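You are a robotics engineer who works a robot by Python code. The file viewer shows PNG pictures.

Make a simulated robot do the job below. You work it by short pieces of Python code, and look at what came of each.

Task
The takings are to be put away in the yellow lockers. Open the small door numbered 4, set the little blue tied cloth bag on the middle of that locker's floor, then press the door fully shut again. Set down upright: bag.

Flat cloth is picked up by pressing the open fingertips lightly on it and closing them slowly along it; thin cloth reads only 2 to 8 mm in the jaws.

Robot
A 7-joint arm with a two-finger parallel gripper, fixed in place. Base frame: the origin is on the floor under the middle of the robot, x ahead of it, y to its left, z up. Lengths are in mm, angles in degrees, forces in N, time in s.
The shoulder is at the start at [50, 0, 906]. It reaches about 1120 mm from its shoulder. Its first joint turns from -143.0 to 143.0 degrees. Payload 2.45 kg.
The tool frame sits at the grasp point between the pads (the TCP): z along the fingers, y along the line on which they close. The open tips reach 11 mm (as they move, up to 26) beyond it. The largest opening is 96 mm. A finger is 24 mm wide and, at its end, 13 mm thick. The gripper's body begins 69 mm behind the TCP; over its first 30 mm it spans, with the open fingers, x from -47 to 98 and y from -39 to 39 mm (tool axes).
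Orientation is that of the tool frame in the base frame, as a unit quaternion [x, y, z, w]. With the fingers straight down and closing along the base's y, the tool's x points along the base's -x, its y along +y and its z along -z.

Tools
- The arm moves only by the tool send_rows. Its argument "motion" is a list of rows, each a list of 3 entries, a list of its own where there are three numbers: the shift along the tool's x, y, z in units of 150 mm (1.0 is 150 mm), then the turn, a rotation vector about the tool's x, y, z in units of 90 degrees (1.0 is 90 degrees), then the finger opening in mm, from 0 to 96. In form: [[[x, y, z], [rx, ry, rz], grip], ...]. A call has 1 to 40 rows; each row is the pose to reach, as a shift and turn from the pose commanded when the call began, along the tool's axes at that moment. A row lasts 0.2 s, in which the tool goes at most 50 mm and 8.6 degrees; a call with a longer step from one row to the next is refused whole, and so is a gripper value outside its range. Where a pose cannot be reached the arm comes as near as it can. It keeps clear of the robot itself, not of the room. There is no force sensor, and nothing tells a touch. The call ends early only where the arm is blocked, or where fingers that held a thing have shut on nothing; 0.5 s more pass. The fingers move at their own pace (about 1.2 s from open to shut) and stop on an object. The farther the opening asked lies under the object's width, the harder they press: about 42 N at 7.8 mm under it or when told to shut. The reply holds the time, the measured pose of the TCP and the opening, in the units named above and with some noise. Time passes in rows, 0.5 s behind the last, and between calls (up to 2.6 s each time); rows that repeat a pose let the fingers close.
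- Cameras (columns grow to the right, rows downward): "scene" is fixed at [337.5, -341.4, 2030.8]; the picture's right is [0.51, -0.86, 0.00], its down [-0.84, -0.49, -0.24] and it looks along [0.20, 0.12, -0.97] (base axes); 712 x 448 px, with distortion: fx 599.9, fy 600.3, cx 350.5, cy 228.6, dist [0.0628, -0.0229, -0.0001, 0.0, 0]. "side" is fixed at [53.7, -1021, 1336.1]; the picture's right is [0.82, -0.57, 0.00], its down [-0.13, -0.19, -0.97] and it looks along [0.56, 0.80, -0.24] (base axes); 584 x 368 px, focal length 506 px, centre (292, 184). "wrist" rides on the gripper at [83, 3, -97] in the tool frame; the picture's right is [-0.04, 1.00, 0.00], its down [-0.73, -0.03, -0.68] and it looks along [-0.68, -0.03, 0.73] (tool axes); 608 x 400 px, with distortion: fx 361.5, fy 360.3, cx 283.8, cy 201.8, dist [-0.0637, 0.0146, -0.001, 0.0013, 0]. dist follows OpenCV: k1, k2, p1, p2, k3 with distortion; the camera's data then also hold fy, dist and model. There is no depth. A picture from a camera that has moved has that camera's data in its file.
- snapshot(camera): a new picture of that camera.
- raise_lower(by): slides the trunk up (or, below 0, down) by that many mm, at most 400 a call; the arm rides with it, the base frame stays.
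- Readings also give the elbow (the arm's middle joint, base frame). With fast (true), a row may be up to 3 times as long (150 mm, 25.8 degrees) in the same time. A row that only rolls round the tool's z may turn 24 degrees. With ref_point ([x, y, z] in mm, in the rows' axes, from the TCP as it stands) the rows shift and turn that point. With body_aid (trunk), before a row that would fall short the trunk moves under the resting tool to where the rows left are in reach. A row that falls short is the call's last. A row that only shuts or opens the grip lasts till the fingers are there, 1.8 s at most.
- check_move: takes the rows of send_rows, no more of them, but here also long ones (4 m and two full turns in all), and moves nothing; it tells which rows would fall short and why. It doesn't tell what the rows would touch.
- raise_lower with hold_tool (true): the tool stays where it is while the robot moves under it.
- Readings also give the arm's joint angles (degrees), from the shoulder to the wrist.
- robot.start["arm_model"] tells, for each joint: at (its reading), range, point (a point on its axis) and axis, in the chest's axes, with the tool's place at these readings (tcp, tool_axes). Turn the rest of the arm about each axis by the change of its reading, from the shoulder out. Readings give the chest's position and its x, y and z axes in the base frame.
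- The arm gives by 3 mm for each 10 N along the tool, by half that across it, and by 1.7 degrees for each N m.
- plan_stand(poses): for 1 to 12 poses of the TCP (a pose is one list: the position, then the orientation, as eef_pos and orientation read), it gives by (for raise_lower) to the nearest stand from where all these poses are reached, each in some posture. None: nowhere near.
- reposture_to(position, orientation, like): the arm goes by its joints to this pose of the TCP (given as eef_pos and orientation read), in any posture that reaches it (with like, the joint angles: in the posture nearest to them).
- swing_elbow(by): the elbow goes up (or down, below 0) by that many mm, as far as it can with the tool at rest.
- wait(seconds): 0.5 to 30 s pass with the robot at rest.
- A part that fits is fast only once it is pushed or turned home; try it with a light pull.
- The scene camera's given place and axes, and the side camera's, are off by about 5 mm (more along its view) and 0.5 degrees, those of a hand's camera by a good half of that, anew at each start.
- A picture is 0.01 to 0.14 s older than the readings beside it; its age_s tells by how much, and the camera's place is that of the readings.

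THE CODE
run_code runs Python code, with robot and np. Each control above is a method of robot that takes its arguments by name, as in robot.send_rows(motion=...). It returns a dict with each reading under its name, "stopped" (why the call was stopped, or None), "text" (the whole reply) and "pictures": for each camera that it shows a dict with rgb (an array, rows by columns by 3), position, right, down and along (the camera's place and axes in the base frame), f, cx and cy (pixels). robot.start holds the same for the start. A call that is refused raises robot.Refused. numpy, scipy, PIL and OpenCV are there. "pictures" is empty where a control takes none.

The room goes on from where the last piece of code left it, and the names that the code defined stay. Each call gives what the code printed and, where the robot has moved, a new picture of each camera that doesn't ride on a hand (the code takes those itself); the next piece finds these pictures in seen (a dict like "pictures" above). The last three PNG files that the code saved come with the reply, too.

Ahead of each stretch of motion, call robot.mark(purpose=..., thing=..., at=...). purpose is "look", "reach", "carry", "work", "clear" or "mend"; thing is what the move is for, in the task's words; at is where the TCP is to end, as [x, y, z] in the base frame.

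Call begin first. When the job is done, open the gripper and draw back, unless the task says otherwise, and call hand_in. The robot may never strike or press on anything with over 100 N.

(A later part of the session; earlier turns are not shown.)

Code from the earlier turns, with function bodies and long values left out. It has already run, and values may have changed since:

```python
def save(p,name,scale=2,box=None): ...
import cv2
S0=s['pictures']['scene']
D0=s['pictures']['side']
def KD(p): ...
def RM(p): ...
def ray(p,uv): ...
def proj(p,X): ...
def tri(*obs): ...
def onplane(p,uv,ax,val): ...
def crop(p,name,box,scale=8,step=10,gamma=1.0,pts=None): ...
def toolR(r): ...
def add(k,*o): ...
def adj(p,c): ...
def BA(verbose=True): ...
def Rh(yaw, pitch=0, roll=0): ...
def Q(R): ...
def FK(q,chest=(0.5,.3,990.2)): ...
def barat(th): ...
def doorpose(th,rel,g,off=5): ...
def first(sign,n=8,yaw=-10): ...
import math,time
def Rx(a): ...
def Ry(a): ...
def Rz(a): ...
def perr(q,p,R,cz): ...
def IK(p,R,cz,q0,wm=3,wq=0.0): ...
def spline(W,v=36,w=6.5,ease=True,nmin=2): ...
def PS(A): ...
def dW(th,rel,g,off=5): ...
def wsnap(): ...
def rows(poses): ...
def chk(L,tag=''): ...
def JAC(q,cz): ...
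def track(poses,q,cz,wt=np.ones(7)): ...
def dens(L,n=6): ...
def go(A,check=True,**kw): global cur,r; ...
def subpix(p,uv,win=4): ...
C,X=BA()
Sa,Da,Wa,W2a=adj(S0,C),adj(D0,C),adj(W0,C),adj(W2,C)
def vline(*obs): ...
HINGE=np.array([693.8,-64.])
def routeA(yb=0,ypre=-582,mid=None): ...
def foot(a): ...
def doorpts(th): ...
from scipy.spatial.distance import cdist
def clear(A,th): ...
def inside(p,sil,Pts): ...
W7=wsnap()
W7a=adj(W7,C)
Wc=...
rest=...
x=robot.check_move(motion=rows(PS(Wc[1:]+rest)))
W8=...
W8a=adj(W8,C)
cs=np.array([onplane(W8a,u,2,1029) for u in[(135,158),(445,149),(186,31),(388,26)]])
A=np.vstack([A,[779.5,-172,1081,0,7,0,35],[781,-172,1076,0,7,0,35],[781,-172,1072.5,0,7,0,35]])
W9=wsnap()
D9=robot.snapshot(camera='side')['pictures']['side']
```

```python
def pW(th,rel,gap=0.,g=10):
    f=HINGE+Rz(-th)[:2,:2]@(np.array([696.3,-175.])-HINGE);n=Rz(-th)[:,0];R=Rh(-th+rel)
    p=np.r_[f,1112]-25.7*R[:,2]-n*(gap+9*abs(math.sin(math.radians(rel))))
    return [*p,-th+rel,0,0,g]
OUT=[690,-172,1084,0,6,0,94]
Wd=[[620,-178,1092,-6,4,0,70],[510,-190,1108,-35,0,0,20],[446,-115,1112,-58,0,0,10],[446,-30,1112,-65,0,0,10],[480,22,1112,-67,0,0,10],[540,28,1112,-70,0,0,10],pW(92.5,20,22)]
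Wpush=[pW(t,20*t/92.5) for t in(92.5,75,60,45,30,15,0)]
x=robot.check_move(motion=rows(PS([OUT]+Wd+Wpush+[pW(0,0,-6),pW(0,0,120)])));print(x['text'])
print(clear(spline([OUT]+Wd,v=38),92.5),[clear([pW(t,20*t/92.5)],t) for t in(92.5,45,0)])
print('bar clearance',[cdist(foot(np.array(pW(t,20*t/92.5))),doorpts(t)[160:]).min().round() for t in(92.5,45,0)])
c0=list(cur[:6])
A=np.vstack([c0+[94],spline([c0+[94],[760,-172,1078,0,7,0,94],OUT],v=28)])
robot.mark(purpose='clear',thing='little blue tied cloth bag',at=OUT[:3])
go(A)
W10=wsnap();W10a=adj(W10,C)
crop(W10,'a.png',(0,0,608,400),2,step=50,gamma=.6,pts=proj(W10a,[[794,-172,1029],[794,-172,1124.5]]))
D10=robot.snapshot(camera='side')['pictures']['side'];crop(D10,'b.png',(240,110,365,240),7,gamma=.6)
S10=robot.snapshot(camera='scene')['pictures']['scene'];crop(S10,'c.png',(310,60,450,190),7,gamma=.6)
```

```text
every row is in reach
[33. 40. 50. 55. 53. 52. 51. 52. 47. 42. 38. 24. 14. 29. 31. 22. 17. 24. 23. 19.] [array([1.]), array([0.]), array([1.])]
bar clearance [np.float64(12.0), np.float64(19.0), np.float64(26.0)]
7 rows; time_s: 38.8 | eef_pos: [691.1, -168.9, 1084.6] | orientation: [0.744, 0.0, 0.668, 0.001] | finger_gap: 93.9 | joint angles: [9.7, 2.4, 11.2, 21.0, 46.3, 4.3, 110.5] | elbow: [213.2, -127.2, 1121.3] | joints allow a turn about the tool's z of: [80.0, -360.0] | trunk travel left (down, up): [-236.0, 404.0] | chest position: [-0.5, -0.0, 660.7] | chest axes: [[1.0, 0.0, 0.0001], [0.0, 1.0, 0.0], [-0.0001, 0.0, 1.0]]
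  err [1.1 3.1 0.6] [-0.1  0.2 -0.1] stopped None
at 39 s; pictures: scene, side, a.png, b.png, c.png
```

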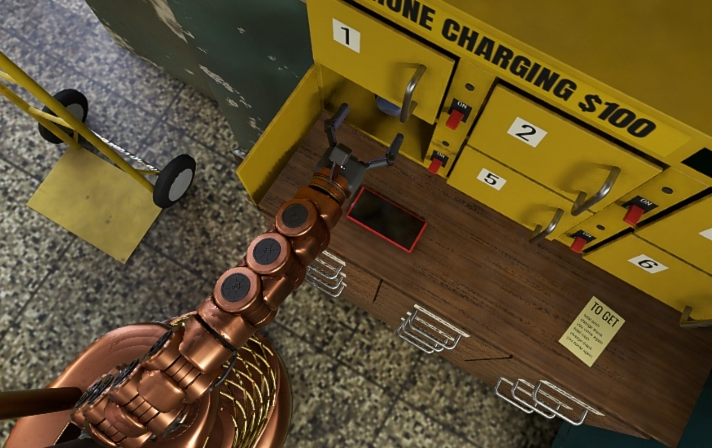

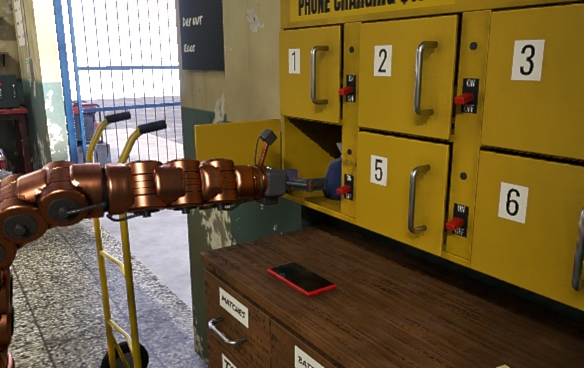

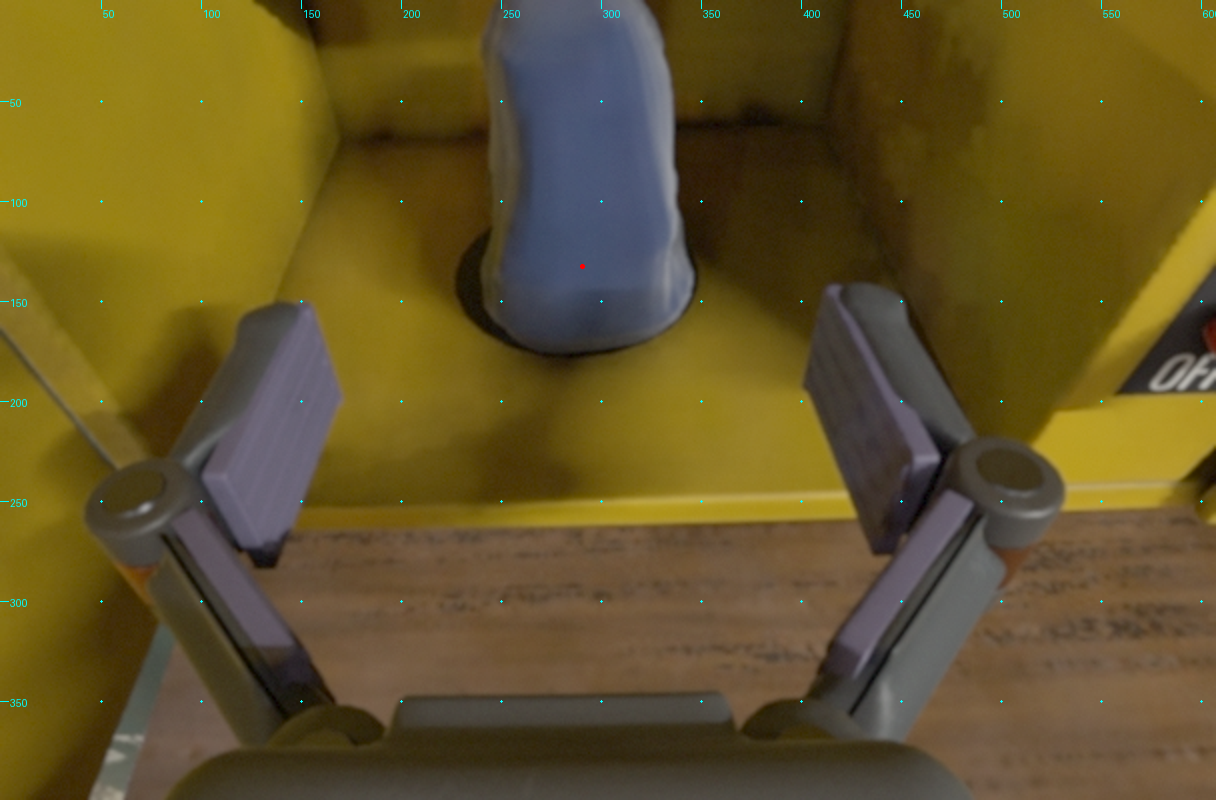

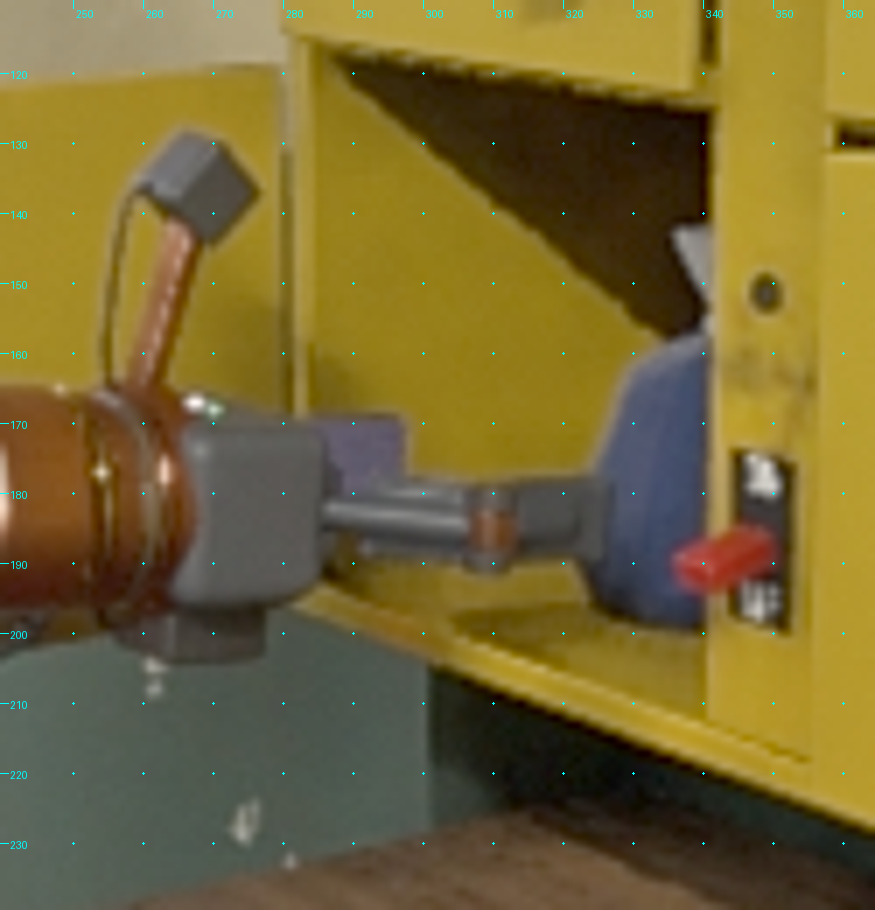

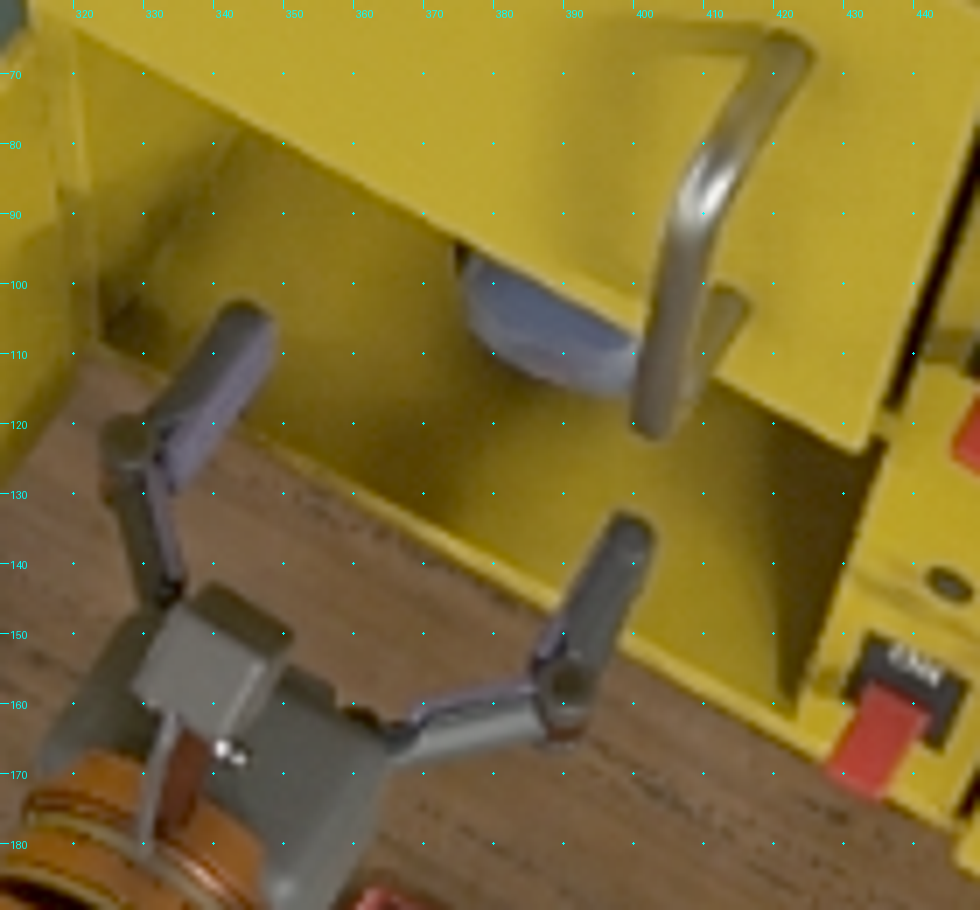

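```python
Wd=[[620,-180,1092,-6,4,0,70],[510,-192,1108,-35,0,0,20],[443,-115,1112,-58,0,0,10],[440,-30,1112,-65,0,0,10],[478,26,1112,-67,0,0,10],[540,32,1112,-71,0,0,10],pW(92.5,18,20)]
A=spline([cur]+Wd,v=36,w=6);c=clear(A,92.5);print(c)
Wpush=[pW(t,18*t/92.5) for t in(92.5,75,60,45,30,15,0)]
x=robot.check_move(motion=rows(PS(list(A)+Wpush)));print(x['text'])
if c.min()>=12 and 'every row' in x['text']:
    robot.mark(purpose='reach',thing='small door numbered 4',at=[round(float(v)) for v in A[-1,:3]])
    go(A)
    W11=wsnap();crop(W11,'a.png',(0,0,608,400),2,step=50,gamma=.7)
    D11=robot.snapshot(camera='side')['pictures']['side'];crop(D11,'b.png',(180,105,365,230),6,gamma=.6)
```

```text
[33. 40. 50. 58. 56. 54. 53. 53. 52. 47. 44. 40. 28. 21. 27. 40. 31. 22. 22. 26. 22. 17.]
every row is in reach
22 rows; time_s: 43.7 | eef_pos: [578.8, -11.1, 1113.0] | orientation: [0.564, -0.426, 0.562, 0.429] | finger_gap: 9.7 | joint angles: [-19.4, 8.5, -9.3, 14.4, 105.6, -34.6, 84.4] | elbow: [286.9, 179.1, 1091.4] | joints allow a turn about the tool's z of: [90.0, -250.0] | trunk travel left (down, up): [-236.0, 404.0] | chest position: [-0.4, 0.1, 661.2] | chest axes: [[1.0, 0.0, 0.0], [0.0, 1.0, -0.0002], [0.0, 0.0002, 1.0]]
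  err [1.9 3.  1. ] [-0.1  0.3  0.1] stopped None
at 44 s; pictures: scene, side, a.png, b.png
```

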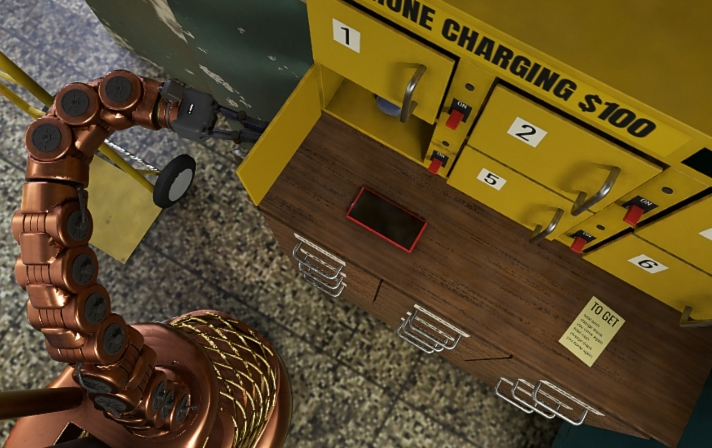

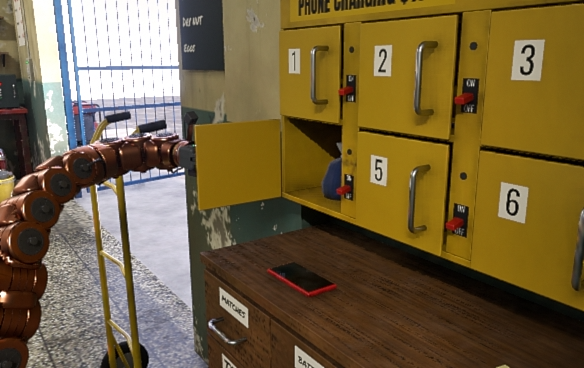

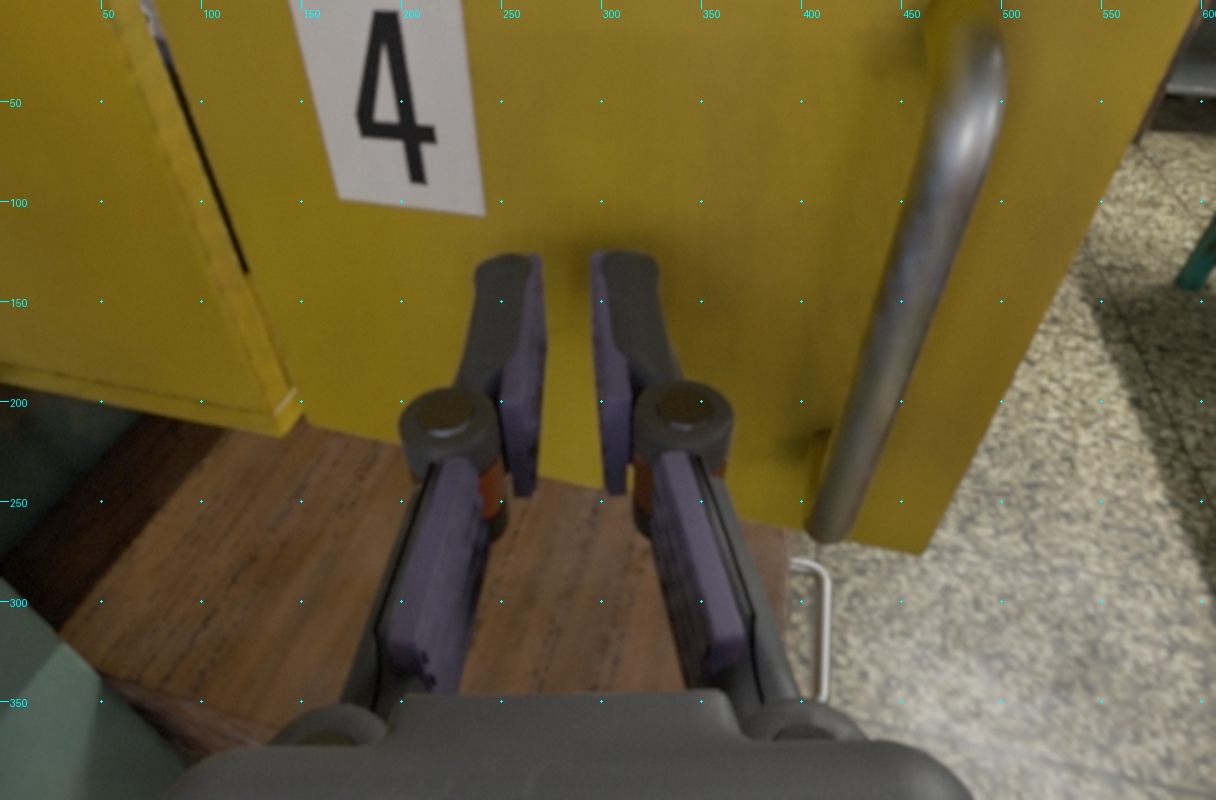

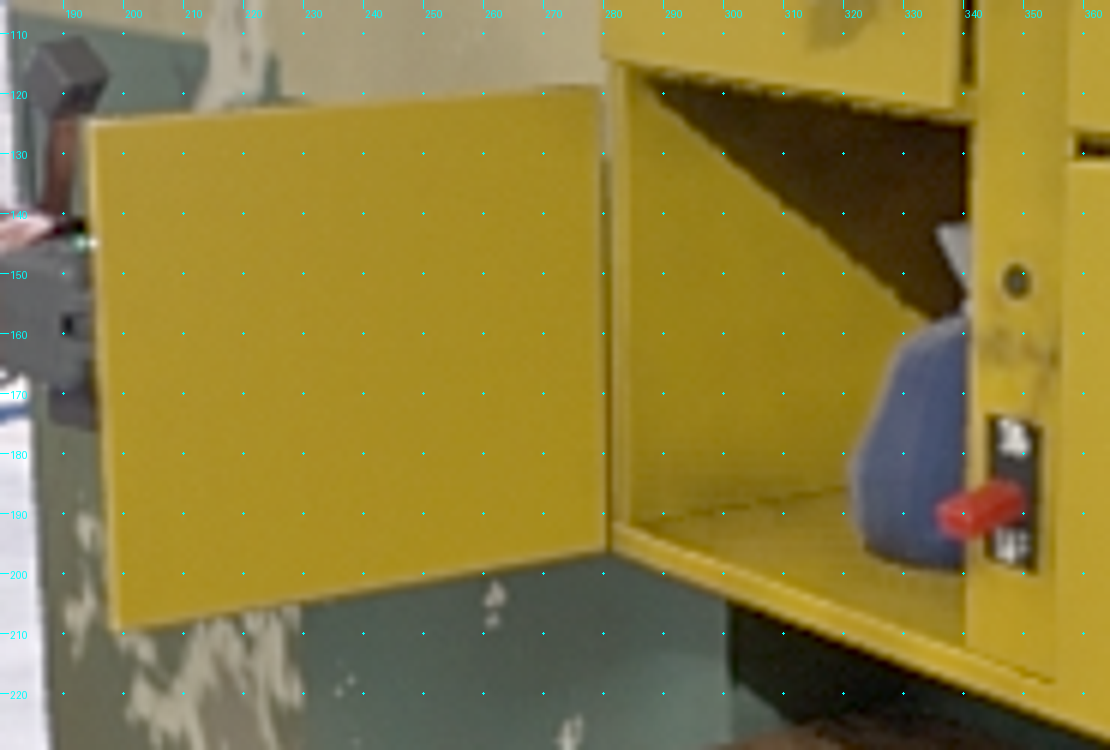

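```python
ths=[91,86,80,73,66,59,52,45,38,31,24,18,13,9,5.5,2.5,0]
A=np.array([pW(92.5,18,13),pW(92.5,18,5)]+[pW(t,18*t/92.5) for t in ths]+[pW(0,0,-3),pW(0,0,-5)])
robot.mark(purpose='work',thing='small door numbered 4',at=[round(float(v)) for v in A[-1,:3]])
go(A)
W12=wsnap();W12a=adj(W12,C)
crop(W12,'a.png',(0,0,608,400),2,step=50,gamma=.7,pts=proj(W12a,[X[k] for k in('d4 BL','d4 BR','lab BR','lab BL')]+[[660,-234.7,z] for z in range(1061,1165,10)]))
S12=robot.snapshot(camera='scene')['pictures']['scene'];crop(S12,'b.png',(300,40,470,190),7)
D12=robot.snapshot(camera='side')['pictures']['side'];crop(D12,'c.png',(265,100,385,235),8)
```

```text
21 rows; time_s: 48.0 | eef_pos: [666.1, -173.1, 1113.1] | orientation: [0.709, 0.002, 0.706, 0.002] | finger_gap: 9.7 | joint angles: [3.1, 0.4, 17.9, 21.6, 32.6, 1.8, 111.4] | elbow: [186.5, -155.8, 1106.4] | joints allow a turn about the tool's z of: [90.0, -360.0] | trunk travel left (down, up): [-236.0, 404.0] | chest position: [-1.4, -0.4, 659.5] | chest axes: [[1.0, -0.0005, 0.0012], [0.0005, 1.0, 0.0001], [-0.0012, -0.0001, 1.0]]
  err [-9.5  1.9  1.1] [-0.3  0.2  0. ] stopped None
at 48 s; pictures: scene, side, a.png, b.png, c.png
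```

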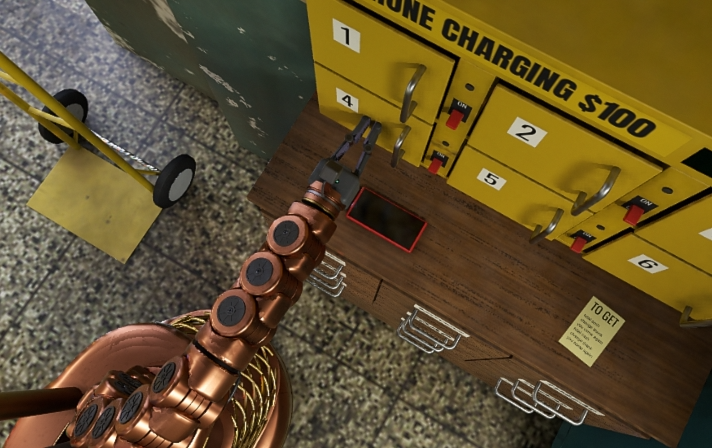

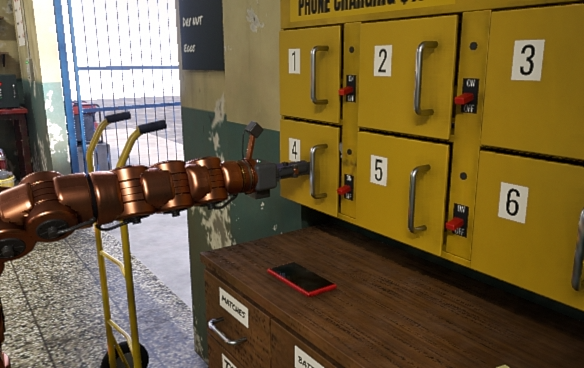

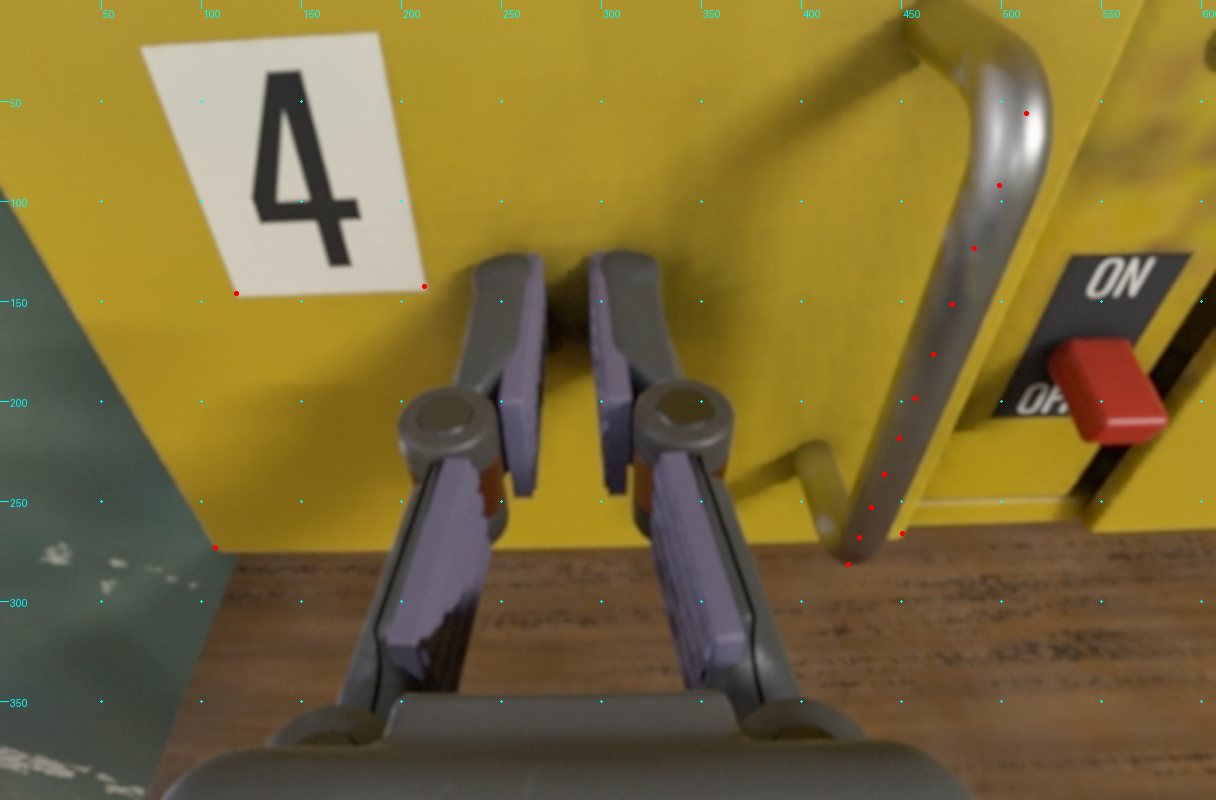

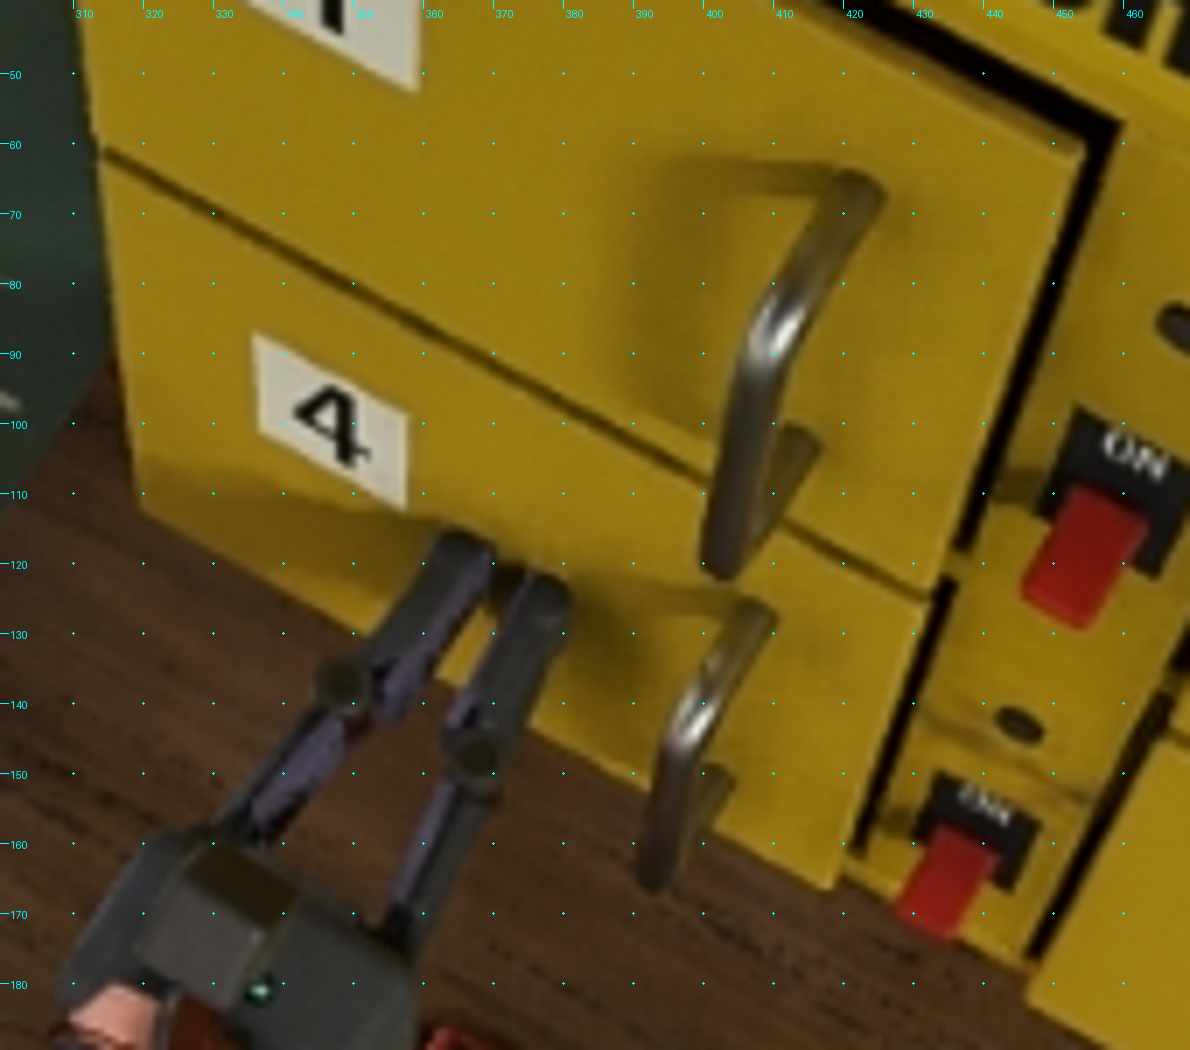

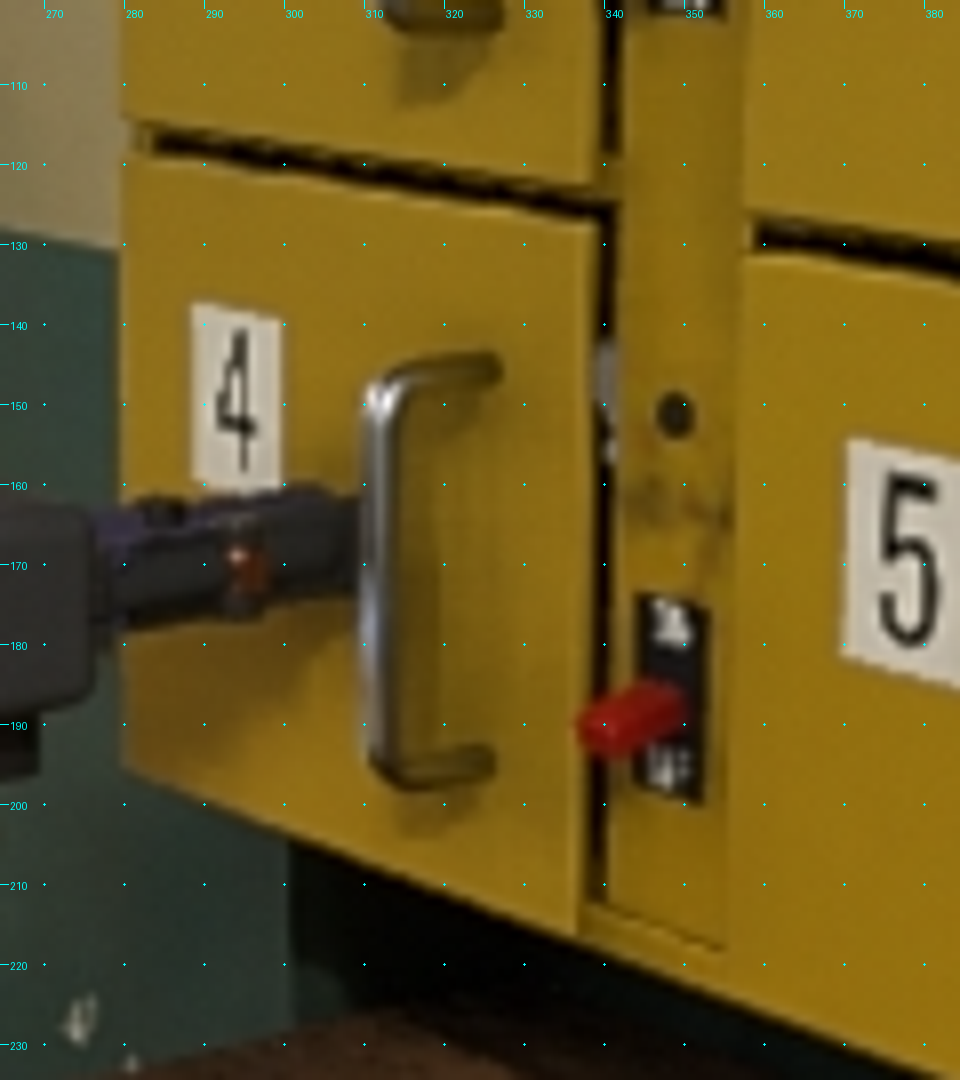

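```python
A=spline([cur,[620,-175,1114,0,0,0,10],[560,-175,1125,0,0,0,96]],v=28)
robot.mark(purpose='clear',thing='small door numbered 4',at=[560,-175,1125])
go(A)
S13=robot.snapshot(camera='scene')['pictures']['scene'];D13=robot.snapshot(camera='side')['pictures']['side']
crop(S13,'a.png',(300,40,470,190),6);crop(D13,'b.png',(265,100,385,235),7)
def shift(a,b,box):
    g=lambda p:cv2.cvtColor(np.asarray(p['rgb']).astype(np.uint8),cv2.COLOR_RGB2GRAY).astype(np.float32)[box[1]:box[3],box[0]:box[2]]
    return cv2.findTransformECC(g(a),g(b),np.eye(2,3,dtype=np.float32),cv2.MOTION_TRANSLATION)[1][:,2].round(2)
print('handle shift px',shift(S0,S13,(386,124,416,172)),shift(D0,D13,(304,138,332,202)))
```

```text
7 rows; time_s: 49.9 | eef_pos: [560.4, -174.1, 1127.7] | orientation: [0.708, 0.0, 0.706, 0.001] | finger_gap: 95.5 | joint angles: [14.9, -4.4, 18.0, 25.6, 33.9, 2.7, 111.3] | elbow: [79.1, -149.4, 1117.5] | joints allow a turn about the tool's z of: [90.0, -360.0] | trunk travel left (down, up): [-236.0, 404.0] | chest position: [0.2, -0.9, 660.7] | chest axes: [[1.0, 0.0, 0.0001], [0.0, 1.0, 0.0], [-0.0001, 0.0, 1.0]]
  err [0.4 0.9 2.7] [-0.1  0.2 -0.1] stopped None
handle shift px [-0.05 -0.01] [-0.    0.02]
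at 50 s; pictures: scene, side, a.png, b.png
```

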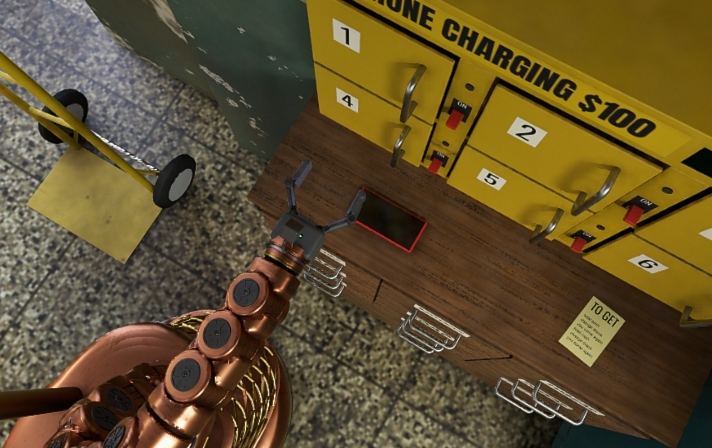

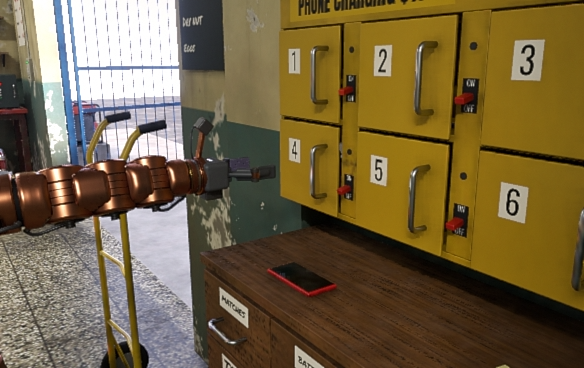

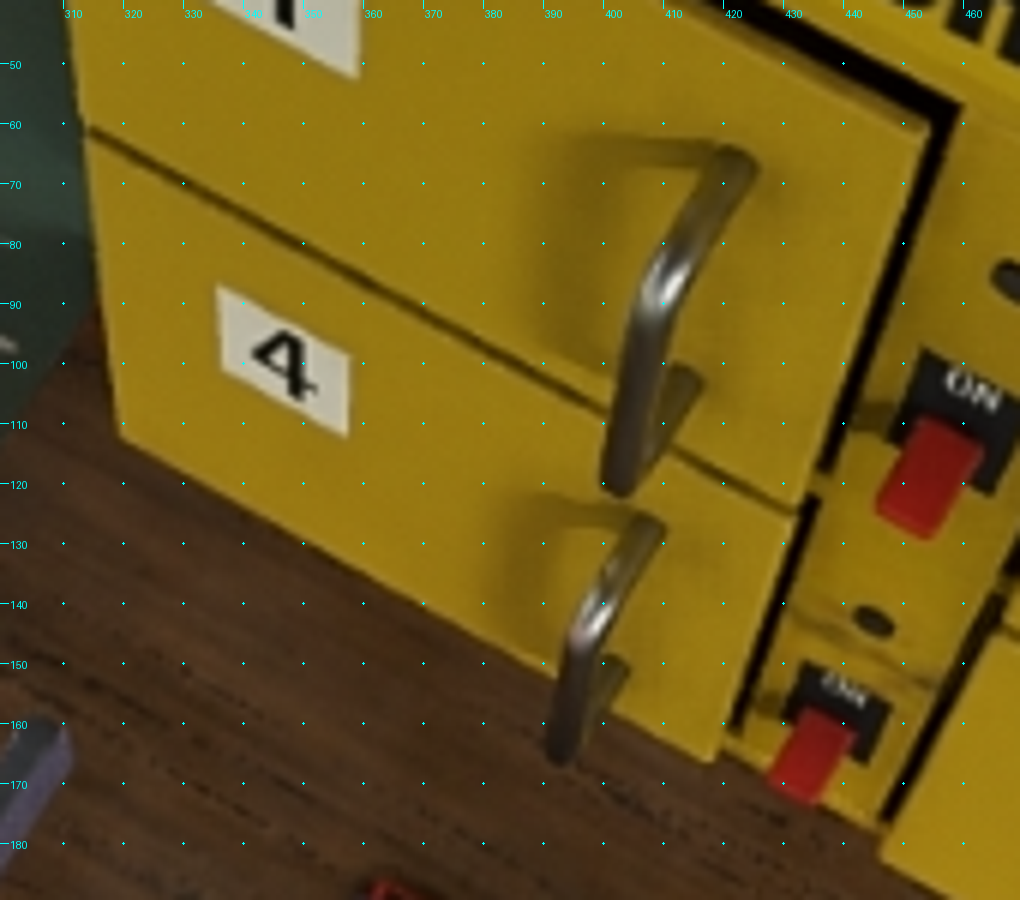

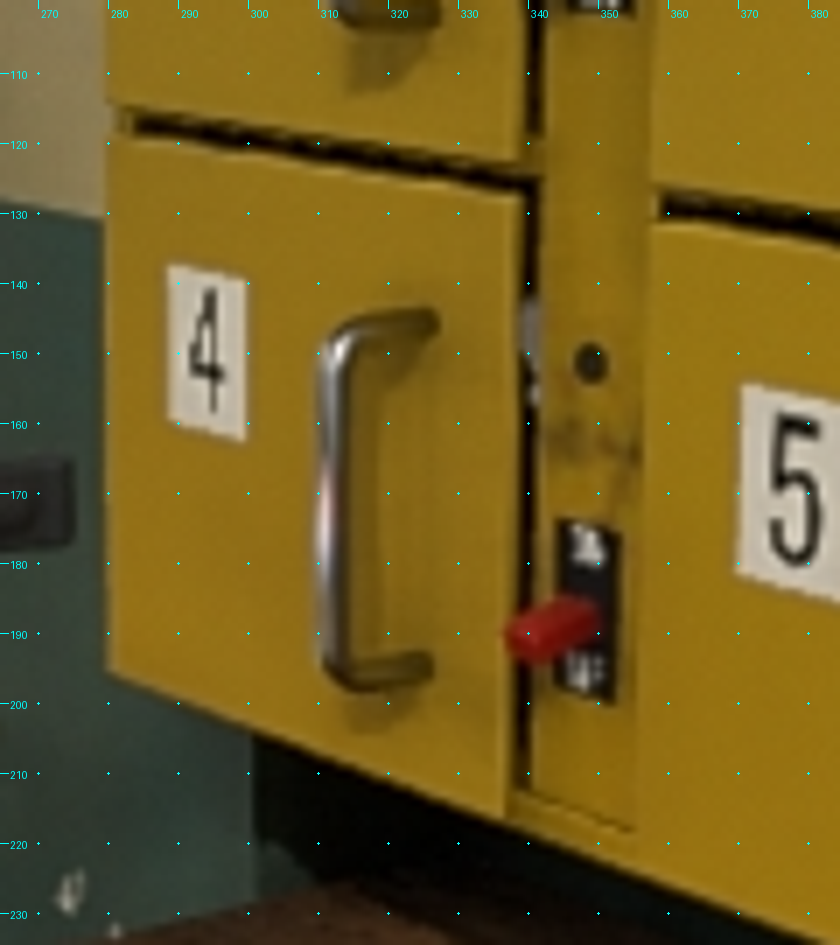

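Request:
hand_in()

```text
Handed in.
```

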